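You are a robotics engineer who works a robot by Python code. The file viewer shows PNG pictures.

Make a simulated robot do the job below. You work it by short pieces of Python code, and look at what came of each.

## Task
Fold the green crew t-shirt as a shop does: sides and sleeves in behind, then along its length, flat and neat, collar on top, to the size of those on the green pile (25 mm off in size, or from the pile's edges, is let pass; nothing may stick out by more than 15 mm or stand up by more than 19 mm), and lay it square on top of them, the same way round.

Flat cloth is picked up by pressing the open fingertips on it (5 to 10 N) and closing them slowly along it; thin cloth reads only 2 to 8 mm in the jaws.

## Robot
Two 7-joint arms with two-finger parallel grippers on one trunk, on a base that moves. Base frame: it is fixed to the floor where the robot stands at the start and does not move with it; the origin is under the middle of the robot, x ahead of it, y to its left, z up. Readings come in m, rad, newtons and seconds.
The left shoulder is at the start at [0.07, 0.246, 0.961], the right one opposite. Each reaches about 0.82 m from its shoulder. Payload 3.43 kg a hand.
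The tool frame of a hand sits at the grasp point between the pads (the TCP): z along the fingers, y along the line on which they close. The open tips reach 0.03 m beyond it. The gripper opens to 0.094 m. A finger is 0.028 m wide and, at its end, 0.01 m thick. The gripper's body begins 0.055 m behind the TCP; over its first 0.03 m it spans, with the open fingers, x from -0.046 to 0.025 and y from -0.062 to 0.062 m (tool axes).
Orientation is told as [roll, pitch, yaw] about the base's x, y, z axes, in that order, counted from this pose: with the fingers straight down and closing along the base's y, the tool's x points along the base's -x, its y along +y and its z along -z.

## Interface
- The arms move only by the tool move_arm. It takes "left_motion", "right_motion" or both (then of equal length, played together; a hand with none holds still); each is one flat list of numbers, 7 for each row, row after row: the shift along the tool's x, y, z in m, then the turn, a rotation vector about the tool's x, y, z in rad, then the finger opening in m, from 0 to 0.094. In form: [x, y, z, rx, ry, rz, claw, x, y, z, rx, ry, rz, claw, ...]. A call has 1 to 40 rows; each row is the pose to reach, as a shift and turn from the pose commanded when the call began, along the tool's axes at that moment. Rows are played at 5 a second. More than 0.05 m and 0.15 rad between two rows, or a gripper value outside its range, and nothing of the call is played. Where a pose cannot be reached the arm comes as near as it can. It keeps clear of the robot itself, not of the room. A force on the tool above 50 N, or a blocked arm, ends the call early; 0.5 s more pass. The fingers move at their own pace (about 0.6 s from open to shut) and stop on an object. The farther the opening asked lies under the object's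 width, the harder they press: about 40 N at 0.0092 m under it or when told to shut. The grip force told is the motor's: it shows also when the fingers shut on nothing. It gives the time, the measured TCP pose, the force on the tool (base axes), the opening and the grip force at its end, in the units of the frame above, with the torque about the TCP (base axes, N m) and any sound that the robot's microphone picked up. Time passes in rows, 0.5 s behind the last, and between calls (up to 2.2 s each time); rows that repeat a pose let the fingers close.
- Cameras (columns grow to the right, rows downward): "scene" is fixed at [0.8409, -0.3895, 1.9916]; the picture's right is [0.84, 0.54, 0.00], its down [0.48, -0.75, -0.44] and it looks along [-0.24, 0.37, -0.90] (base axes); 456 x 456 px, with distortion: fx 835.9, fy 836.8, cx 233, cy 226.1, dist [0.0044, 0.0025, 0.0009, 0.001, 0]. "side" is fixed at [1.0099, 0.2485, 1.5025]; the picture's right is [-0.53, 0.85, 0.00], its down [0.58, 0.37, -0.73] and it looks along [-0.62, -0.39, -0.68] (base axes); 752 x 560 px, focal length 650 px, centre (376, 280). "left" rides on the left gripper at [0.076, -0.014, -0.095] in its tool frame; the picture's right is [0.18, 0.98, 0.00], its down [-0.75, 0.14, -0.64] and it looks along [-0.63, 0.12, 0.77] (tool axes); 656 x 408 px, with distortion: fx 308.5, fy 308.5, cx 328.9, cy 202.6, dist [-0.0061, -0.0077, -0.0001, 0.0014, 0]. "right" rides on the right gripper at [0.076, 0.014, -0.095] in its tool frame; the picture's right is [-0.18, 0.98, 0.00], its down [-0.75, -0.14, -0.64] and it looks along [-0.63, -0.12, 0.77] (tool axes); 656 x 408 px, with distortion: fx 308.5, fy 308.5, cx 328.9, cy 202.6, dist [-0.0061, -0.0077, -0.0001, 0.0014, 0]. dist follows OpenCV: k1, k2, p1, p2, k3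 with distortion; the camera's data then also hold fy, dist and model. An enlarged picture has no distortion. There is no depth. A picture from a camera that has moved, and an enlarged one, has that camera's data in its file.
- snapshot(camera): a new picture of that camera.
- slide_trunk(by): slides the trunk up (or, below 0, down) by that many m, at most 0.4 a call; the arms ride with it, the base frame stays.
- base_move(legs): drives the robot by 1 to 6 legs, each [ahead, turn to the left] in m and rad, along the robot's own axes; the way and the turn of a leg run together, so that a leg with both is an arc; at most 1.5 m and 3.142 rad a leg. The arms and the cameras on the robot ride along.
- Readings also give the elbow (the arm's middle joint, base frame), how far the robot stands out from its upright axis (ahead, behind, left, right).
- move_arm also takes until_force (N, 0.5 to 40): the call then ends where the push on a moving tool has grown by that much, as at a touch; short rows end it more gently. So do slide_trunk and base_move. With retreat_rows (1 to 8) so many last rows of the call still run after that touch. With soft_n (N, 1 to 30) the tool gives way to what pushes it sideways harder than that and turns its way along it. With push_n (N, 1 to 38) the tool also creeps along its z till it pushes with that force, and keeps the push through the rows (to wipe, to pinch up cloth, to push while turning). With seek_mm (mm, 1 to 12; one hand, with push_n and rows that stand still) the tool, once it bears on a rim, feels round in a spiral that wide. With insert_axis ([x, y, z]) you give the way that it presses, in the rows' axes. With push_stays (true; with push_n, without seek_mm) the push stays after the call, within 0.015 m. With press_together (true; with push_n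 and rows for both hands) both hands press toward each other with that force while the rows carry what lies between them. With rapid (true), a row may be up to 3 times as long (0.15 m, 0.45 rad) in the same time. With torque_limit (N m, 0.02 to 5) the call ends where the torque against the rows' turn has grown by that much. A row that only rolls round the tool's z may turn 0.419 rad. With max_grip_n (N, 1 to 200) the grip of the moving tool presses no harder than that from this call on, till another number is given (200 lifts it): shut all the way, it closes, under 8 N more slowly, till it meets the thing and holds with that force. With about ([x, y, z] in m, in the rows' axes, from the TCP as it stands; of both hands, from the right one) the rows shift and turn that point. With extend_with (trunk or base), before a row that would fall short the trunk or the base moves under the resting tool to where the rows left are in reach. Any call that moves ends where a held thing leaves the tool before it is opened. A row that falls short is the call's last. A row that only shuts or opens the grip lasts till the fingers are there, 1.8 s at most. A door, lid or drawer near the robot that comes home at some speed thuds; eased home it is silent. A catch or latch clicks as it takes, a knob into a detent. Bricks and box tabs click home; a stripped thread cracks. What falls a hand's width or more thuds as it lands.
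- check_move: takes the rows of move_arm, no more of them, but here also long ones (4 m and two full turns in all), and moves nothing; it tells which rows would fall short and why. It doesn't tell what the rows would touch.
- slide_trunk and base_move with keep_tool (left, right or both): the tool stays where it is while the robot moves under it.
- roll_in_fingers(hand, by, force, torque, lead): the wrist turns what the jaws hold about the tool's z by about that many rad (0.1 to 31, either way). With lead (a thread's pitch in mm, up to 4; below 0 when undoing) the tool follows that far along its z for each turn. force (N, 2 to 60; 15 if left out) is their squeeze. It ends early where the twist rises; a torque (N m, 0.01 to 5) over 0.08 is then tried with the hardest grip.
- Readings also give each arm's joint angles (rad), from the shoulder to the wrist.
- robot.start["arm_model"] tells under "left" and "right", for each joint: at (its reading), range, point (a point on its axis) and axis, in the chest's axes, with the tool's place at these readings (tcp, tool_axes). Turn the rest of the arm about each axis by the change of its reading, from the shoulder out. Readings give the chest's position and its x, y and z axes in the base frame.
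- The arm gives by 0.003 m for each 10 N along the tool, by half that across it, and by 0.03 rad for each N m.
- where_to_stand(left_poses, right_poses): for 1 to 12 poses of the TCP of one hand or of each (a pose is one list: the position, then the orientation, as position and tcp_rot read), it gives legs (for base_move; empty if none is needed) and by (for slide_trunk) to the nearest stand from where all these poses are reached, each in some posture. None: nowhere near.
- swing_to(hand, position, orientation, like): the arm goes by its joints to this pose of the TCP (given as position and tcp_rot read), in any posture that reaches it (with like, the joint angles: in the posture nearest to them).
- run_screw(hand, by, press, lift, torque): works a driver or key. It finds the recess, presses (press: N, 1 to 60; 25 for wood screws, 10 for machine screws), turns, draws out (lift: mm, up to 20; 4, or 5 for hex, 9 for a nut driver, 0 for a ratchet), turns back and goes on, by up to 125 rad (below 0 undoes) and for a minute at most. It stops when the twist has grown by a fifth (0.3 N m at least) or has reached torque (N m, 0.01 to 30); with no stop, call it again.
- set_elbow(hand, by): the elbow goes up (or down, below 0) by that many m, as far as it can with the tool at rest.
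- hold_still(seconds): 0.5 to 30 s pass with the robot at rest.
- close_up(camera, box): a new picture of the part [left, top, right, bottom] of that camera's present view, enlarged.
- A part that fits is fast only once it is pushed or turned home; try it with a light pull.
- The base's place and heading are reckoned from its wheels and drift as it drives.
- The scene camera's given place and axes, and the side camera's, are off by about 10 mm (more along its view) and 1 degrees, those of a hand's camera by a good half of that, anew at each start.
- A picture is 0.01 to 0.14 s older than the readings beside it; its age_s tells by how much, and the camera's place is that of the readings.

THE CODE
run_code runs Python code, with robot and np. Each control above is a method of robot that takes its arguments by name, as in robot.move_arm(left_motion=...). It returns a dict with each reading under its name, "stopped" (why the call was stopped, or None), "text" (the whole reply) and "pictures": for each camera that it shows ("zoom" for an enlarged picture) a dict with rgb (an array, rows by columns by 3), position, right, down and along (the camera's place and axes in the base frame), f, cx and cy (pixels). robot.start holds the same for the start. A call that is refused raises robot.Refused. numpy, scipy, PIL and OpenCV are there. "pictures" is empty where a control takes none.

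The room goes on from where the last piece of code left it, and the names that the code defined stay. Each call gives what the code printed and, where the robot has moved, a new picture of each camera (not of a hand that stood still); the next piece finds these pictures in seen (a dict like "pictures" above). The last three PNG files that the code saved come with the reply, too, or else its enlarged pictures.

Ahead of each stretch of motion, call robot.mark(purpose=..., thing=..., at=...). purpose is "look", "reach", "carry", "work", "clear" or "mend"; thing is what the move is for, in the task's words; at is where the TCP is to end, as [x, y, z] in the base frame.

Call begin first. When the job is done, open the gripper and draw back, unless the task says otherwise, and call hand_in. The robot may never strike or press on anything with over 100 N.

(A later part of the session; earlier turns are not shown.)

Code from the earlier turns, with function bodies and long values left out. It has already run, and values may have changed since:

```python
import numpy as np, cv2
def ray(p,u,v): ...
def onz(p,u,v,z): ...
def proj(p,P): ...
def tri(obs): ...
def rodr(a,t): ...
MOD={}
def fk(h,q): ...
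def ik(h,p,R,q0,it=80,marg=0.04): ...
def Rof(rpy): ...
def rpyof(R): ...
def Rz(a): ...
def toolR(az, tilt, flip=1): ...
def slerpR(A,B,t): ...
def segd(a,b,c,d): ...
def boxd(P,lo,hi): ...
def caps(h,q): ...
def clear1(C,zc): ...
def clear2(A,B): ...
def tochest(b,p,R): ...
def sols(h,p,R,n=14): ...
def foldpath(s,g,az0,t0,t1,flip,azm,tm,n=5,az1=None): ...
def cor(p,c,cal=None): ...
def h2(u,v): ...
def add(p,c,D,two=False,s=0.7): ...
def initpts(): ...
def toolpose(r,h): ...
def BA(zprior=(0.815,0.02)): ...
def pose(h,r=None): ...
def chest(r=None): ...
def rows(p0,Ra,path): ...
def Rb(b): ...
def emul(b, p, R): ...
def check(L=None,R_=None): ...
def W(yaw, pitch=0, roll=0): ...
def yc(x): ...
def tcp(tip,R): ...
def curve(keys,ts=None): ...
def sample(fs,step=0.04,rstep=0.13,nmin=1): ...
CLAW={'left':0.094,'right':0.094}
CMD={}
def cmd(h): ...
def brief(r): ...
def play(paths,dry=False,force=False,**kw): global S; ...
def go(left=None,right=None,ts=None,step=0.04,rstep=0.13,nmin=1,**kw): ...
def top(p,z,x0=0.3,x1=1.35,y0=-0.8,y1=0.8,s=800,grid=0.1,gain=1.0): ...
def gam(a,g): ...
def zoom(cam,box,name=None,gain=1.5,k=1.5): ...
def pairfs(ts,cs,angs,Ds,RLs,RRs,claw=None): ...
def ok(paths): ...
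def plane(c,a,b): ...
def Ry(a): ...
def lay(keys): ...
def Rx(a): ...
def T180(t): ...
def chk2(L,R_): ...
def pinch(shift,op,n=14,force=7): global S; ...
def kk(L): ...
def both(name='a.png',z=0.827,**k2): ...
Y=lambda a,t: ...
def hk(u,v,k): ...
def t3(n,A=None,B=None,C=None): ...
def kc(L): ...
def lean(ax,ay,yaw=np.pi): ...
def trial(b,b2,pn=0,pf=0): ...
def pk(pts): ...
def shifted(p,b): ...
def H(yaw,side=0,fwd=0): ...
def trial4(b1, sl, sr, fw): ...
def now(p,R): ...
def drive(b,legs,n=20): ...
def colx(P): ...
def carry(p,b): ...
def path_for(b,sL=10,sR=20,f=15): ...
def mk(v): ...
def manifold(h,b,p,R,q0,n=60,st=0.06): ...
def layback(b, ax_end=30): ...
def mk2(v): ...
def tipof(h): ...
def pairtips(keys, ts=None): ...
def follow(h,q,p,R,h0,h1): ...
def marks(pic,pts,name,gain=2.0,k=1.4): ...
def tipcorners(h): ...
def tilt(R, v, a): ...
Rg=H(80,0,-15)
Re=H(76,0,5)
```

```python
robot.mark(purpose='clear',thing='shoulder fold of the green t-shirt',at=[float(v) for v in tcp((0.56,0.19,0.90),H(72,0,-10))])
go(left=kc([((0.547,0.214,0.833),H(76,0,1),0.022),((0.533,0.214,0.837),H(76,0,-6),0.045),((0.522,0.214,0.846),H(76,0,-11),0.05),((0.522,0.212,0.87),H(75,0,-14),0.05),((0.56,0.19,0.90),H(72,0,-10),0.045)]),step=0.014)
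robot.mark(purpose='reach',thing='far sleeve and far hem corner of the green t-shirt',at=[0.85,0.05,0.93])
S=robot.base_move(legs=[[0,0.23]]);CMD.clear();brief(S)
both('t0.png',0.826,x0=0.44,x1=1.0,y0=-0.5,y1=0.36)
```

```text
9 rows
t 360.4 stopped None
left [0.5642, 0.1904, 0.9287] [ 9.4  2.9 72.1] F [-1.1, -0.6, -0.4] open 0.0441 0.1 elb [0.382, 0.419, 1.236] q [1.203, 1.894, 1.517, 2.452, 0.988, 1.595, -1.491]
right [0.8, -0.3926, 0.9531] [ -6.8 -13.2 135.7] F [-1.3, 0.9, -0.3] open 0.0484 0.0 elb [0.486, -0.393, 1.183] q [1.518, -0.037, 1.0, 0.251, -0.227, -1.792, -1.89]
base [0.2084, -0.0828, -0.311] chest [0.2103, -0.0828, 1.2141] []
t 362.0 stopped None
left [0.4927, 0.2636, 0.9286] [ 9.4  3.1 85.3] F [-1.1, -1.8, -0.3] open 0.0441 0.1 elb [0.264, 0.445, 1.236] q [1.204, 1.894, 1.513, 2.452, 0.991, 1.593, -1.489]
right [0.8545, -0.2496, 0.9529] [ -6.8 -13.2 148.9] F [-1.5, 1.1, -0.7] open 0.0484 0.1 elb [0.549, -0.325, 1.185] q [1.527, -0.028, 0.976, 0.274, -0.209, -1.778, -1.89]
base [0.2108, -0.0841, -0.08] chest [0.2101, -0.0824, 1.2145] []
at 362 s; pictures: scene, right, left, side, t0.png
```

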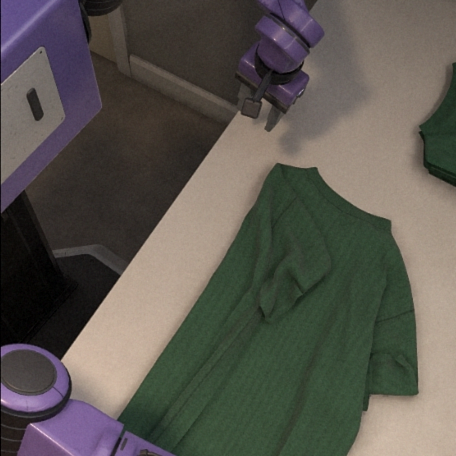

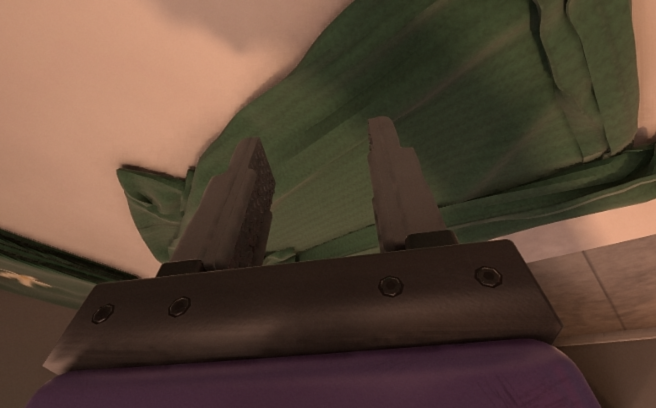

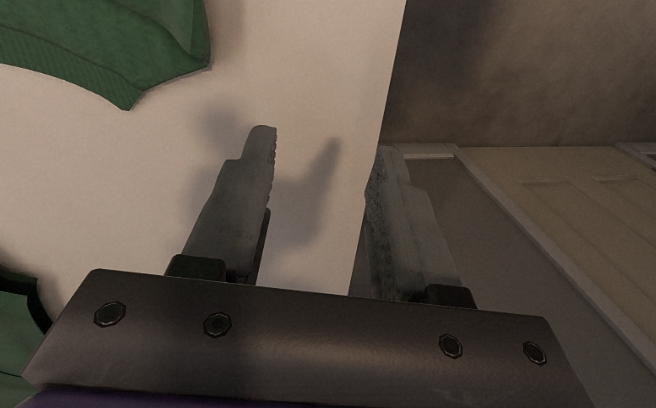

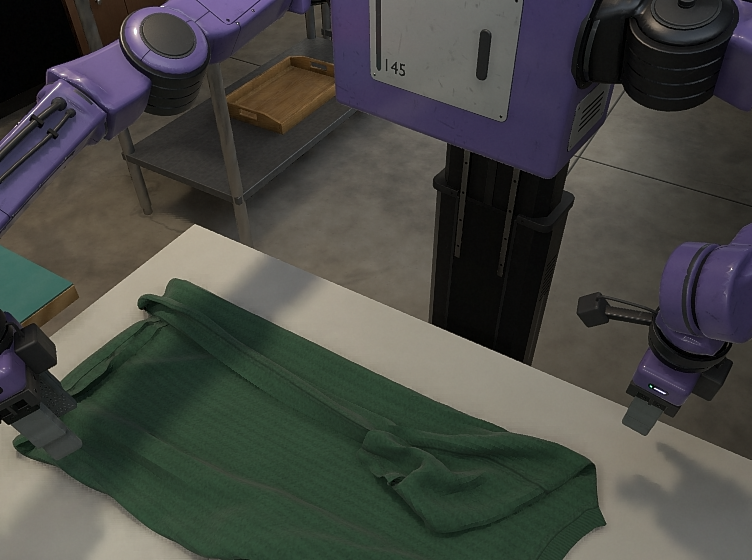

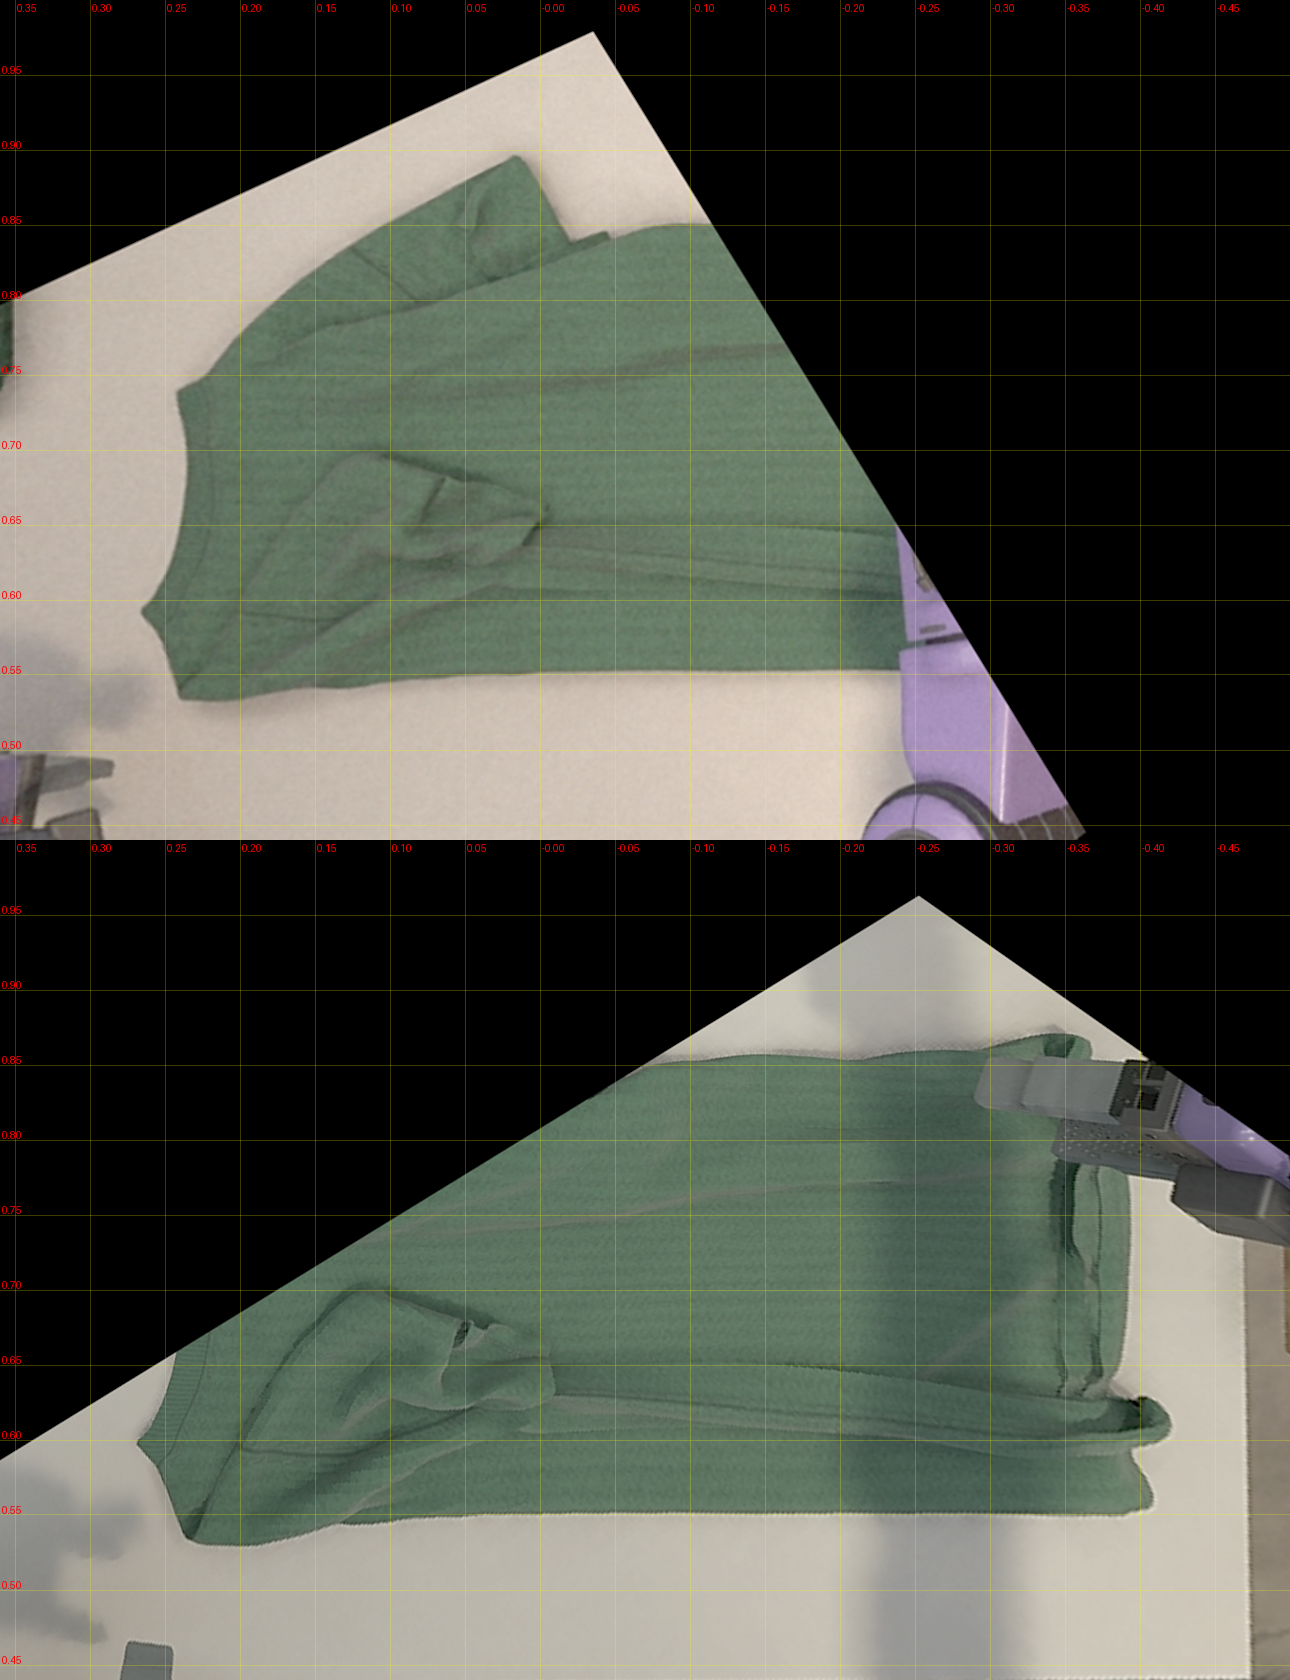

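```python
Lk=[((0.84,0.06,0.90),H(35,0,5)),((0.845,0.04,0.831),H(35,0,5)),((0.92,0.06,0.87),H(48,0,20)),((1.0,0.125,0.84),H(60,0,33)),((0.95,0.125,0.96),H(75,0,35)),((0.83,0.12,1.01),H(90,0,25)),((0.70,0.115,0.97),H(100,0,20)),((0.625,0.115,0.84),H(115,0,20))]
Rk=[((0.85,-0.32,0.91),H(60,0,5)),((0.848,-0.338,0.833),H(-25,0,3)),((0.87,-0.37,0.87),H(35,0,10)),((0.885,-0.40,0.835),H(90,0,15)),((0.87,-0.40,0.875),H(90,0,15)),((0.825,-0.40,0.89),H(90,0,15)),((0.78,-0.40,0.875),H(90,0,20)),((0.76,-0.40,0.832),H(90,0,25))]
print(robot.check_move(left_motion=rows(*pose('left'),kc([(p,R,0.04) for p,R in Lk])),right_motion=rows(*pose('right'),kc([(p,R,0.04) for p,R in Rk])))['text'])
sc=cor(robot.close_up(camera='scene',box=[340,310,440,420])['pictures']['zoom'],'scene')
top(sc,0.828,x0=0.79,x1=0.92,y0=-0.07,y1=0.14,s=5000,grid=0.02,gain=2.0).save('t1.png')
```

```text
every row is in reach
at 362 s; pictures: scene, side, t1.png
```

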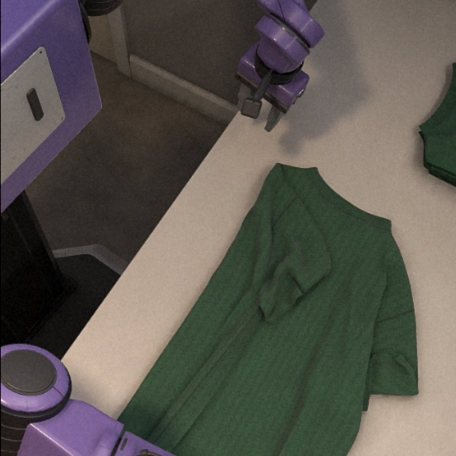

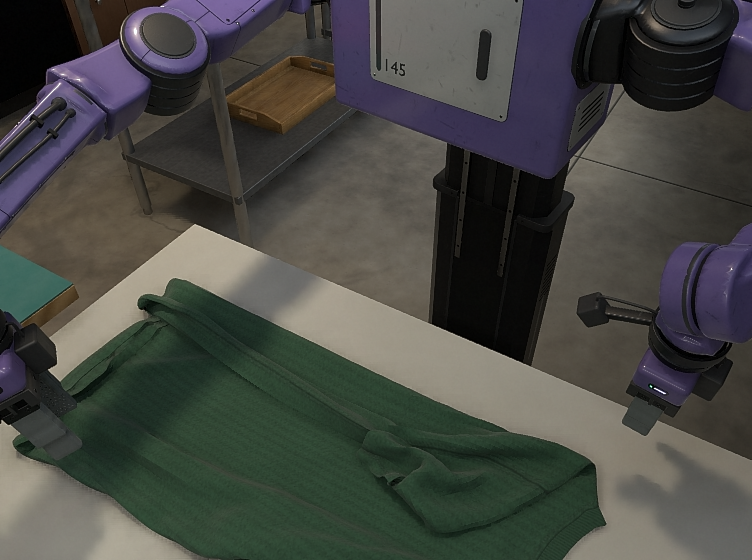

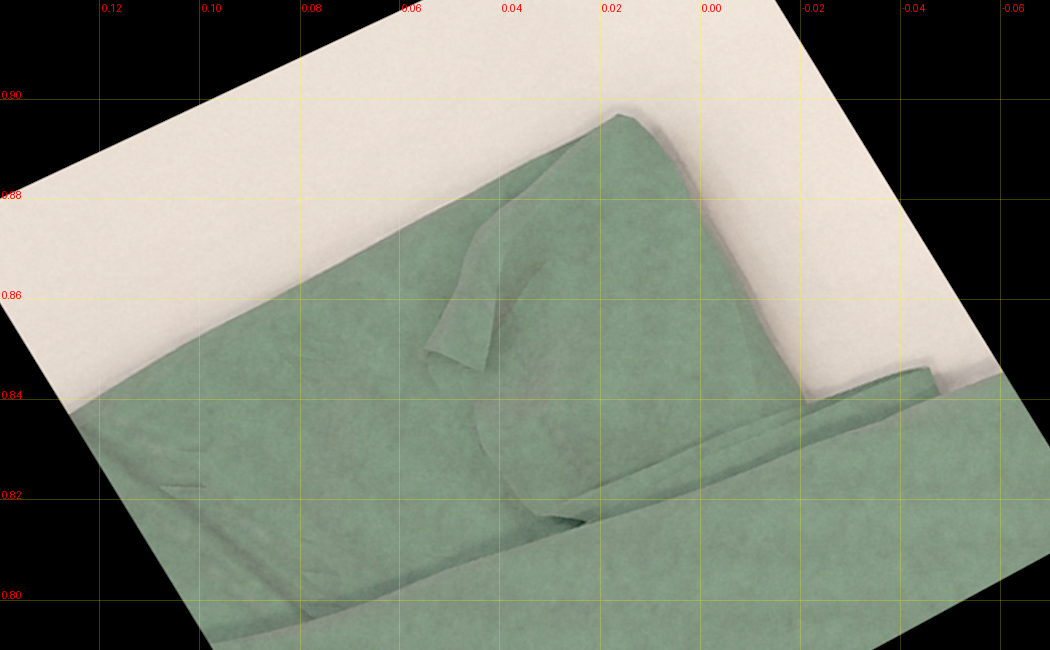

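```python
RLa=H(20,0,5);RRa=H(-24,0,3)
robot.mark(purpose='reach',thing='far sleeve and far hem corner of the green t-shirt',at=[float(v) for v in tcp((0.85,0.05,0.885),RLa)])
go(left=kc([((0.68,0.17,0.925),H(55,0,0),0.04),((0.85,0.05,0.885),RLa,0.04)]),right=kc([((0.845,-0.30,0.915),H(62,0,3),0.045),((0.845,-0.337,0.885),RRa,0.04)]),rstep=0.14)
zl=zoom('left',[180,0,480,200],'z1.png',gain=2.2,k=1.7)
zr=zoom('right',[180,0,480,200],'z3.png',gain=2.2,k=1.7)
zs=zoom('side',[0,340,140,480],'z2.png',gain=2.0,k=1.4)
```

```text
23 rows
t 367.5 stopped None
left [0.8473, 0.0494, 0.9148] [-1.9 -4.5 20.3] F [-0.1, -0.3, -0.5] open 0.0412 0.1 elb [0.57, 0.253, 1.163] q [1.381, 0.52, 1.552, 1.178, 0.929, 1.597, -2.501]
right [0.844, -0.3374, 0.9146] [  0.9  -2.8 -23.8] F [-0.5, -0.7, -0.6] open 0.0394 0.0 elb [0.544, -0.356, 1.273] q [1.874, 0.014, 0.187, 0.932, 0.051, -1.063, 0.799]
base [0.2108, -0.0841, -0.08] chest [0.2106, -0.083, 1.214] []
at 368 s; pictures: scene, right, left, side, z1.png, z3.png, z2.png
```

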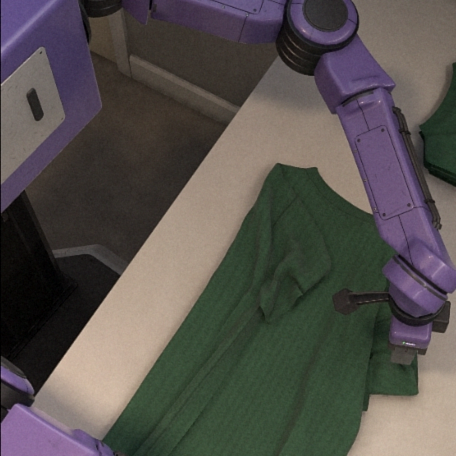

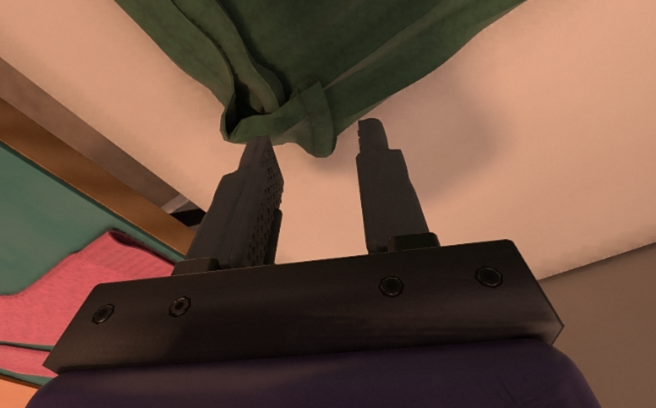

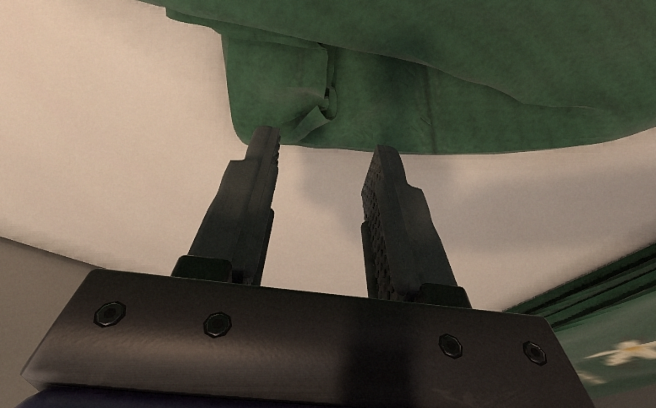

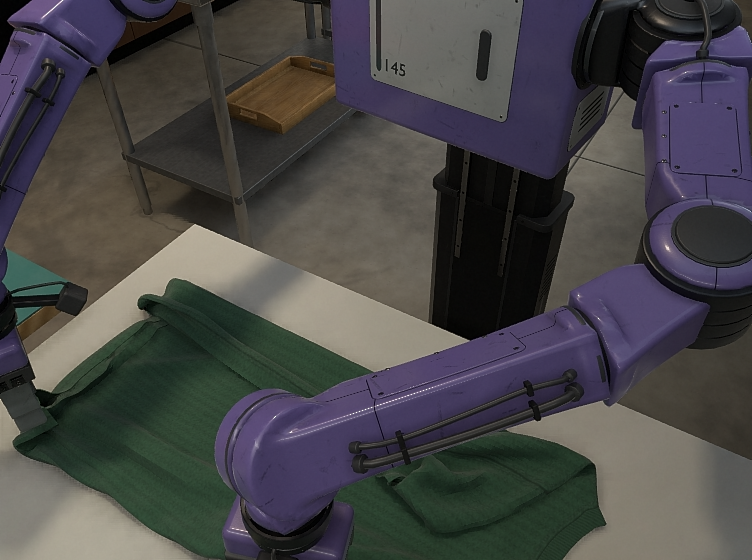

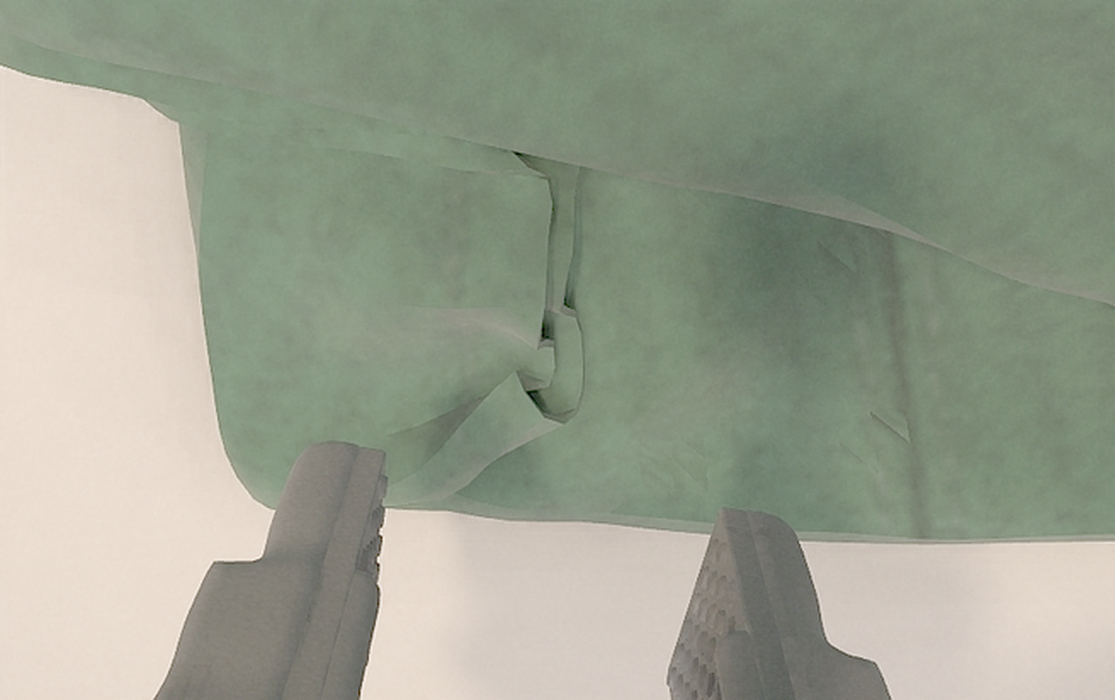

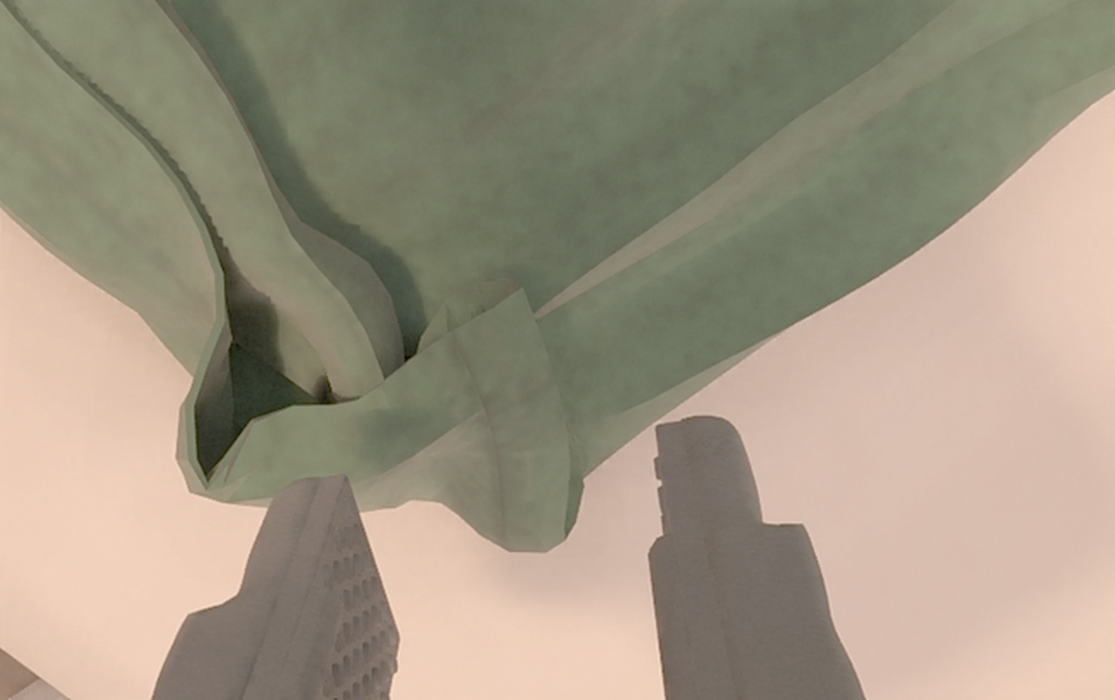

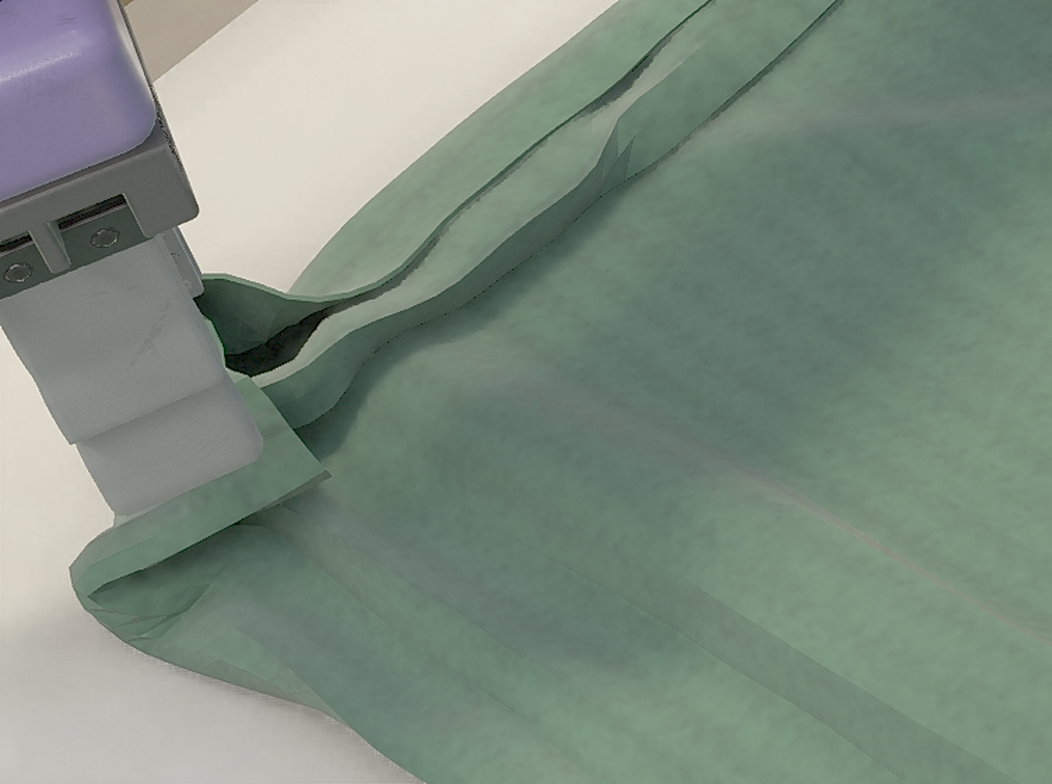

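```python
cl=cor(zl,'left');cr=cor(zr,'right');cs=cor(zs,'side')
print('hem tip',tri([(cr,*hk(522,288,1.7)),(cs,*hk(328,473,1.4))]))
print('hem fold',tri([(cr,*hk(560,520,1.7)),(cs,*hk(88,597,1.4))]))
print('arch',tri([(cr,*hk(200,490,1.7)),(cs,*hk(203,280,1.4))]))
for px in [(522,288),(552,380),(570,470),(545,548),(445,335),(485,420)]:
    print(px,[np.round(onz(cr,*hk(*px,1.7),z)[:2],3) for z in (0.83,0.845)])
for px,P in [((517,372),(0.846,0.043)),((563,420),(0.850,0.055)),((549,178),(0.8165,0.0325)),((917,535),(0.837,0.1255))]:
    u,v=proj(sc,np.array([*P,0.828]));print(px,tri([(cl,*hk(*px,1.7)),(sc,float(u),float(v))]))
```

```text
hem tip (array([ 0.82637594, -0.32414982,  0.84316847]), [0.0011, 0.0011])
hem fold (array([ 0.87010081, -0.34645172,  0.8357647 ]), [0.0006, 0.0006])
arch (array([ 0.81475576, -0.37306296,  0.86632604]), [0.0047, 0.0047])
(522, 288) [array([ 0.831, -0.328]), array([ 0.827, -0.325])]
(552, 380) [array([ 0.848, -0.333]), array([ 0.842, -0.329])]
(570, 470) [array([ 0.865, -0.34 ]), array([ 0.857, -0.336])]
(545, 548) [array([ 0.876, -0.354]), array([ 0.868, -0.348])]
(445, 335) [array([ 0.83 , -0.344]), array([ 0.826, -0.339])]
(485, 420) [array([ 0.847, -0.347]), array([ 0.841, -0.342])]
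(517, 372) (array([0.84604328, 0.03993475, 0.83683491]), [0.0002, 0.0002])
(563, 420) (array([0.84984063, 0.0512411 , 0.83686223]), [0.0004, 0.0004])
(549, 178) (array([0.81699392, 0.02937069, 0.83780232]), [0.0005, 0.0005])
(917, 535) (array([0.83775553, 0.12198009, 0.83178826]), [0.0018, 0.0018])
at 368 s; pictures: none, as the robot has not moved
```

```python
RLg=H(15,0,4);RRg=H(-24,0,2)
robot.mark(purpose='reach',thing='far cuff and far hem corner of the green t-shirt',at=[float(v) for v in tcp((0.850,0.037,0.829),RLg)])
go(left=kc([((0.848,0.046,0.85),RLg,0.042),((0.848,0.046,0.8295),RLg,0.042)]),right=kc([((0.838,-0.333,0.858),RRg,0.033),((0.838,-0.333,0.8355),RRg,0.033)]),step=0.016)
go(left=kc([((0.850,0.037,0.829),RLg,0.0)]),right=kc([((0.8365,-0.337,0.8355),RRg,0.0)]),nmin=3)
zl=zoom('left',[180,0,480,200],'z1.png',gain=2.2,k=1.3)
zr=zoom('right',[180,0,480,200],'z3.png',gain=2.2,k=1.3)
```

```text
5 rows
t 369.0 stopped None
left [0.8463, 0.0461, 0.8592] [-1.1 -3.8 15.2] F [-1.0, -1.7, 0.2] open 0.0412 0.1 elb [0.569, 0.235, 1.135] q [1.278, 0.45, 1.562, 1.058, 0.918, 1.511, -2.595]
right [0.8374, -0.3342, 0.8656] [  0.9  -1.8 -23.8] F [-0.4, -0.9, 1.4] open 0.0345 0.1 elb [0.549, -0.353, 1.238] q [1.752, 0.003, 0.182, 0.859, 0.045, -1.021, 0.778]
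base [0.2108, -0.0841, -0.08] chest [0.2104, -0.0827, 1.2143] []
3 rows
t 370.4 stopped None
left [0.8482, 0.037, 0.8593] [-1.  -3.7 15.2] F [-0.8, -1.1, 0.4] open 0.0029 9.8 elb [0.5711, 0.226, 1.135] q [1.281, 0.421, 1.559, 1.028, 0.92, 1.515, -2.595]
right [0.8359, -0.338, 0.8658] [  0.9  -1.8 -23.8] F [0.1, -0.6, 0.5] open 0.0029 6.8 elb [0.549, -0.355, 1.24] q [1.761, 0.01, 0.18, 0.874, 0.042, -1.012, 0.771]
base [0.2108, -0.0841, -0.08] chest [0.2103, -0.0829, 1.2143] []
at 370 s; pictures: scene, right, left, side, z1.png, z3.png
```

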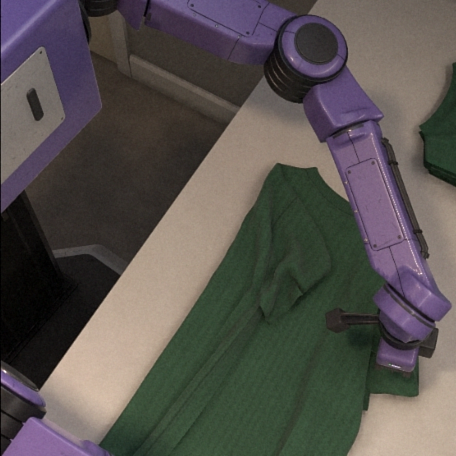

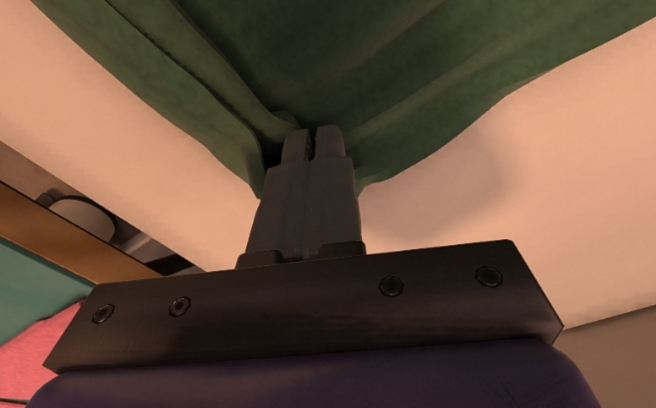

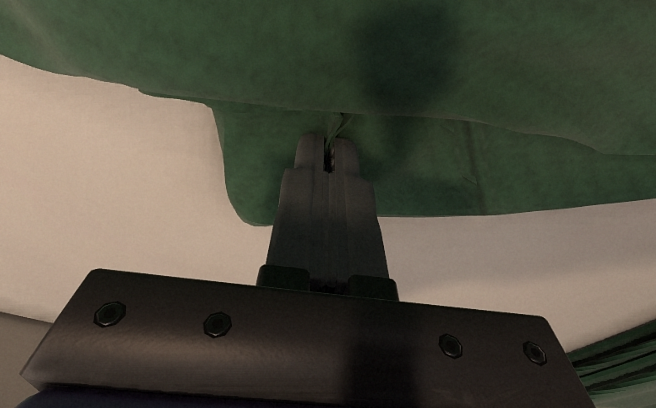

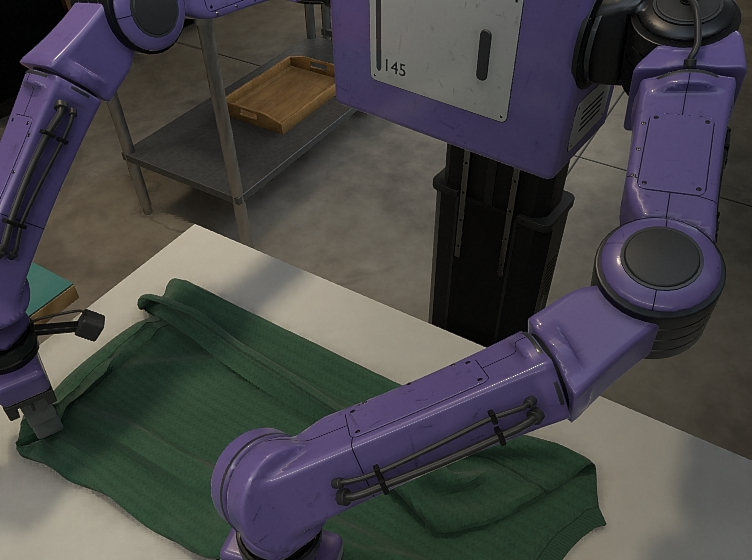

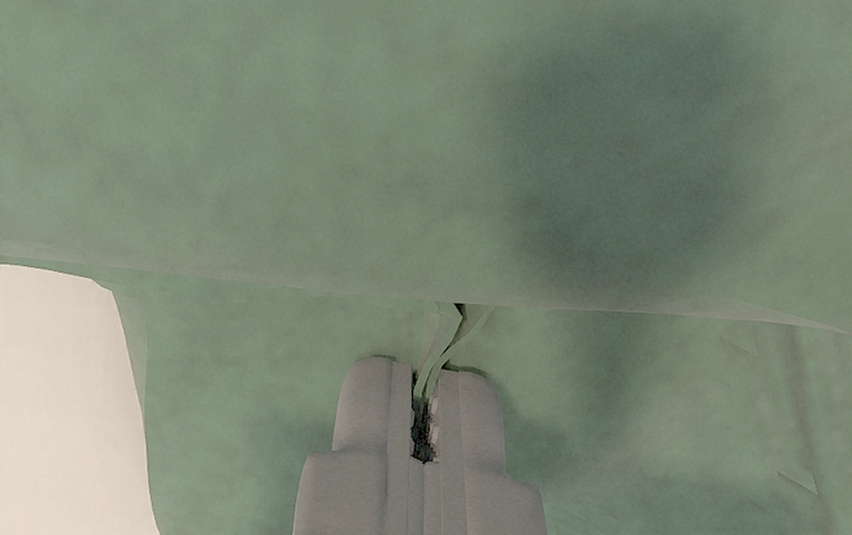

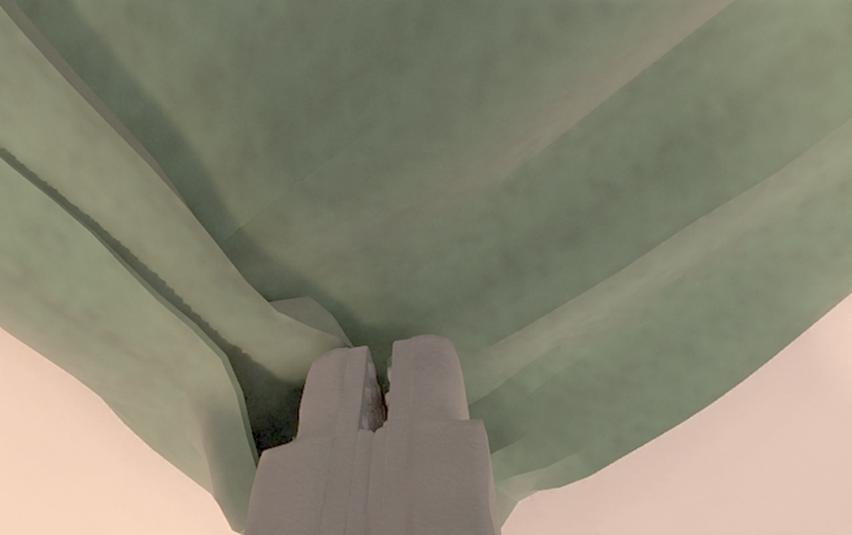

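```python
CLAW['left']=0;CLAW['right']=0
RLf=H(52,0,30);RRf=H(86,0,8)
robot.mark(purpose='mend',thing='far side of the green t-shirt',at=[float(v) for v in tcp((0.985,0.09,0.85),RLf)])
go(left=kk([((0.865,0.025,0.865),H(22,0,8)),((0.925,0.035,0.88),H(36,0,18)),((0.985,0.09,0.855),RLf)]),
   right=kk([((0.848,-0.35,0.868),H(5,0,4)),((0.868,-0.382,0.872),H(45,0,6)),((0.878,-0.402,0.845),RRf)]),step=0.025)
both('t0.png',0.826,x0=0.5,x1=1.05,y0=-0.5,y1=0.36)
```

```text
16 rows
t 374.1 stopped None
left [0.9703, 0.0897, 0.8811] [-24.5 -17.9  55.8] F [-0.1, -1.4, -0.5] open 0.0029 9.7 elb [0.572, 0.211, 1.125] q [1.23, 0.365, 1.716, 0.747, 0.764, 1.049, -1.92]
right [0.8746, -0.4036, 0.8746] [-8.1 -0.7 86. ] F [0.1, -0.8, -0.5] open 0.0029 6.5 elb [0.542, -0.406, 1.201] q [1.614, 0.222, 0.546, 0.644, -0.354, -1.093, -1.136]
base [0.2108, -0.0841, -0.08] chest [0.2105, -0.0829, 1.2142] []
at 374 s; pictures: scene, right, left, side, t0.png
```

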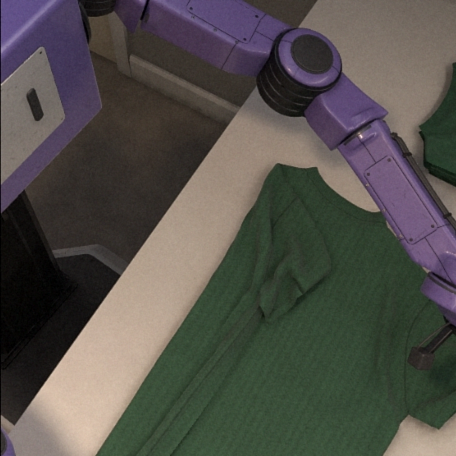

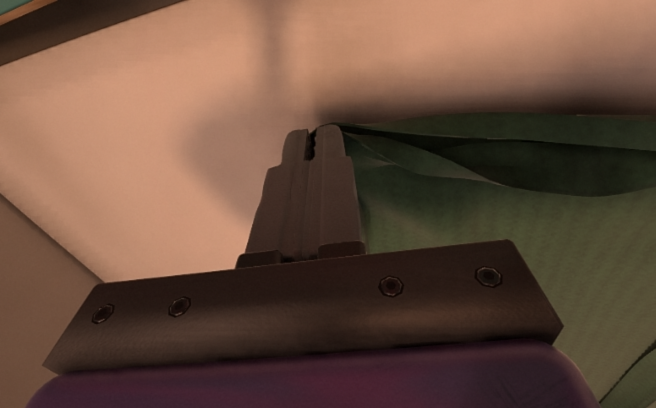

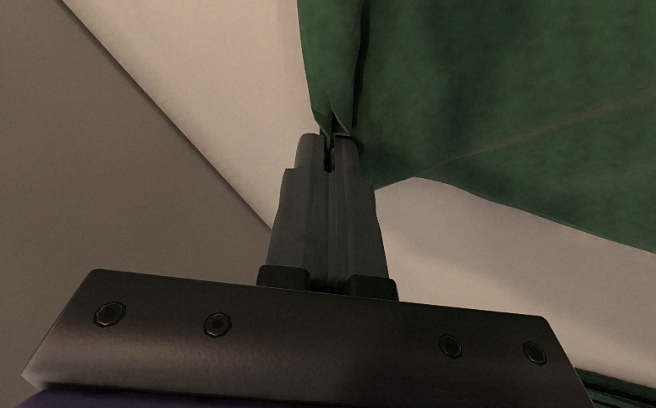

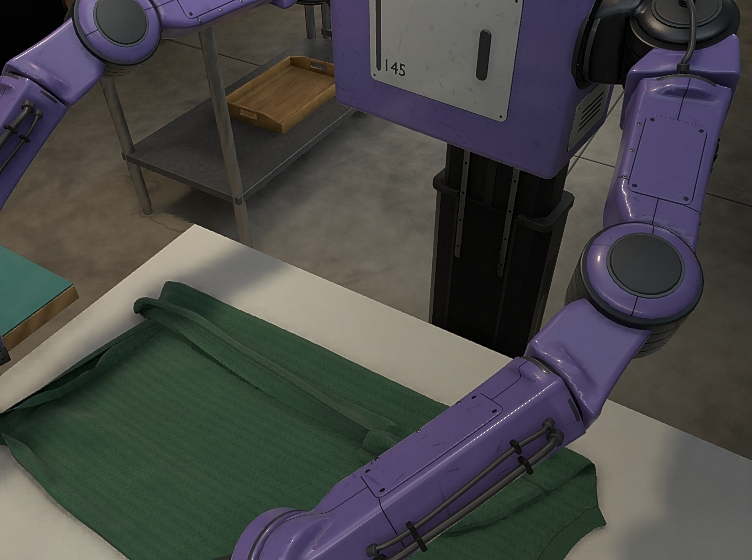

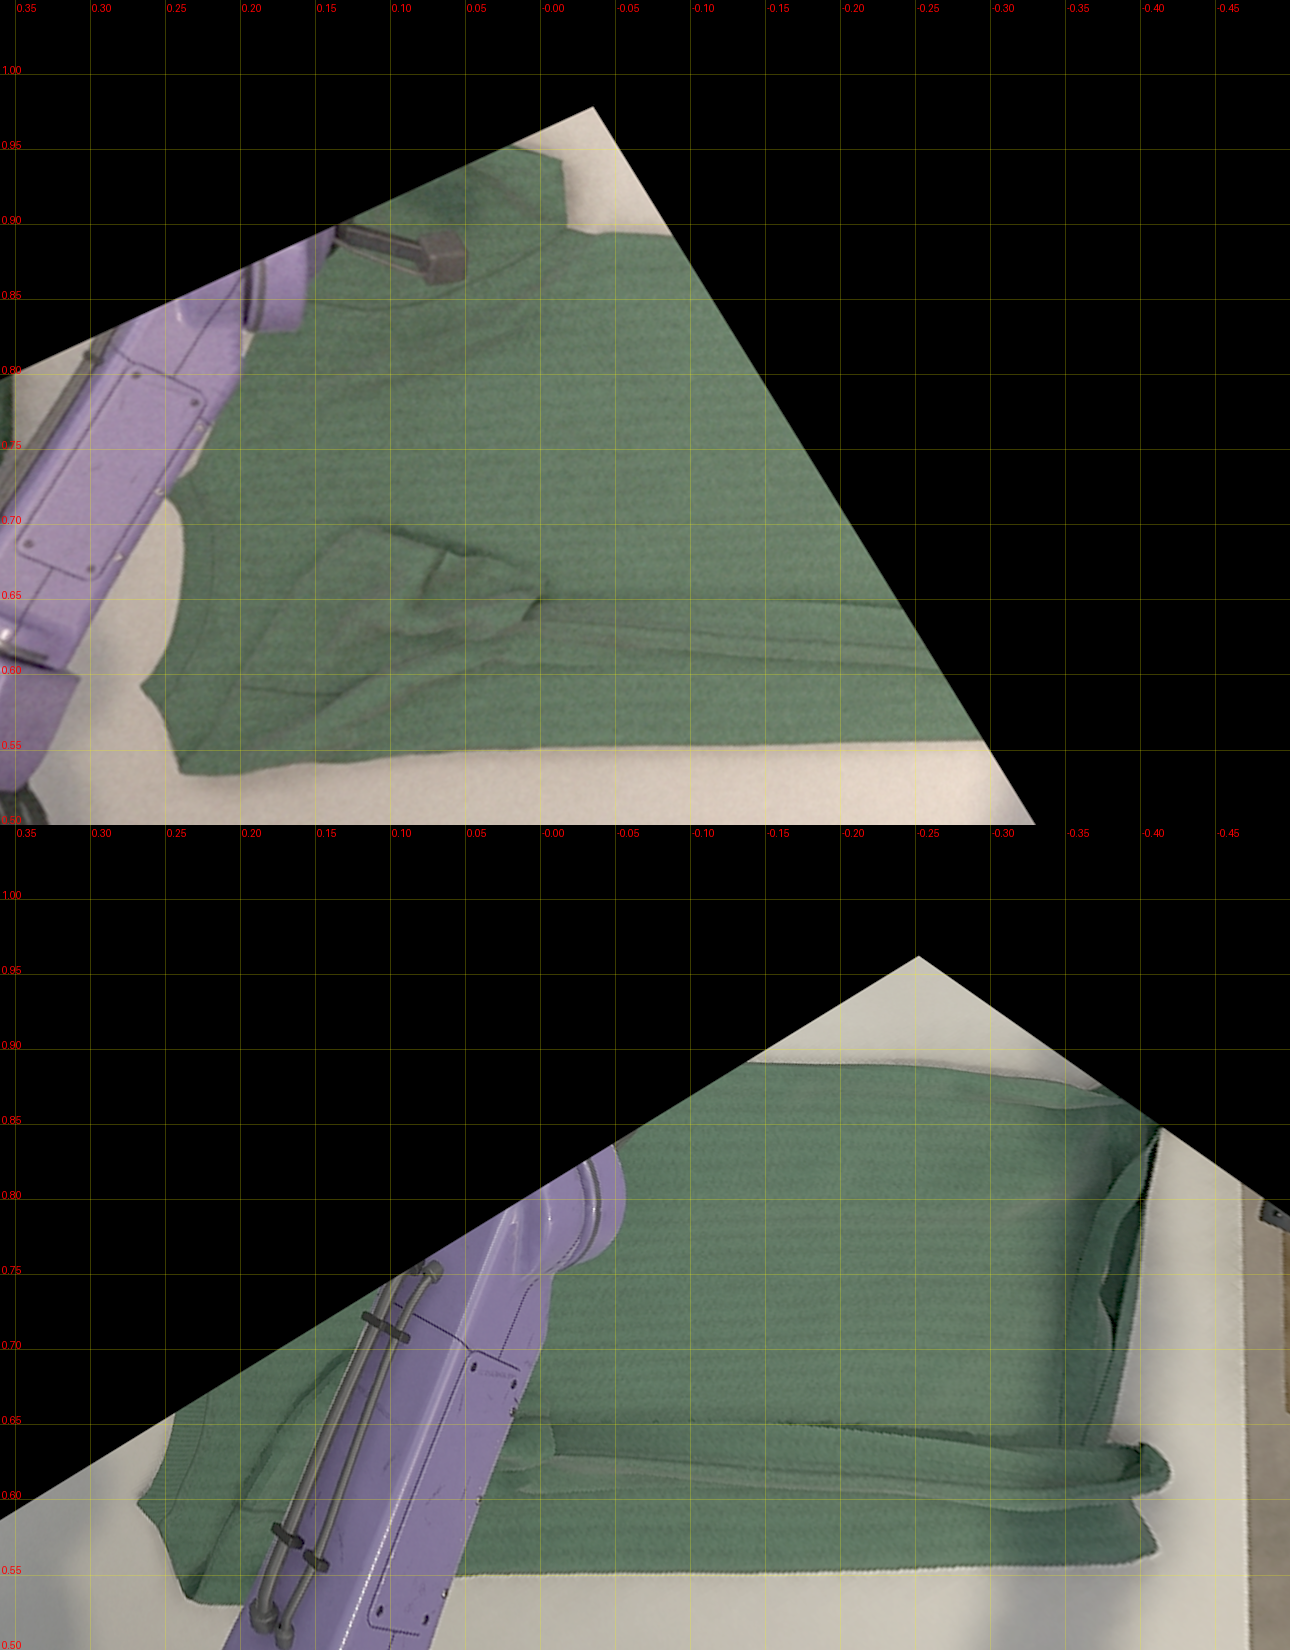

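```python
RLe=H(108,0,25);RRe=H(90,0,25)
robot.mark(purpose='work',thing='far side and sleeve of the green t-shirt',at=[float(v) for v in tcp((0.668,0.114,0.885),RLe)])
go(left=kk([((0.975,0.115,0.895),H(60,0,30)),((0.915,0.118,0.957),H(72,0,25)),((0.815,0.118,0.985),H(86,0,20)),((0.72,0.116,0.955),H(99,0,22)),((0.668,0.114,0.885),RLe)]),
   right=kk([((0.868,-0.405,0.86),H(88,0,9)),((0.85,-0.407,0.869),H(90,0,12)),((0.826,-0.408,0.873),H(90,0,16)),((0.80,-0.408,0.865),H(90,0,21)),((0.787,-0.407,0.85),RRe)]),step=0.03)
both('t0.png',0.826,x0=0.5,x1=0.95,y0=-0.5,y1=0.36)
```

```text
16 rows
t 378.3 stopped None
left [0.6551, 0.1139, 0.912] [-23.7   7.6 106.3] F [0.4, -1.3, -0.3] open 0.0029 10.1 elb [0.429, 0.41, 1.15] q [0.991, 1.223, 1.714, 2.316, 0.293, 1.501, -0.403]
right [0.7748, -0.4082, 0.8775] [-24.8  -0.1  89.8] F [0.2, -1.2, -0.2] open 0.0026 6.1 elb [0.514, -0.413, 1.333] q [2.1, 0.206, 0.063, 1.635, -0.911, -0.072, -0.895]
base [0.2108, -0.0841, -0.08] chest [0.2105, -0.0831, 1.2157] []
at 378 s; pictures: scene, right, left, side, t0.png
```

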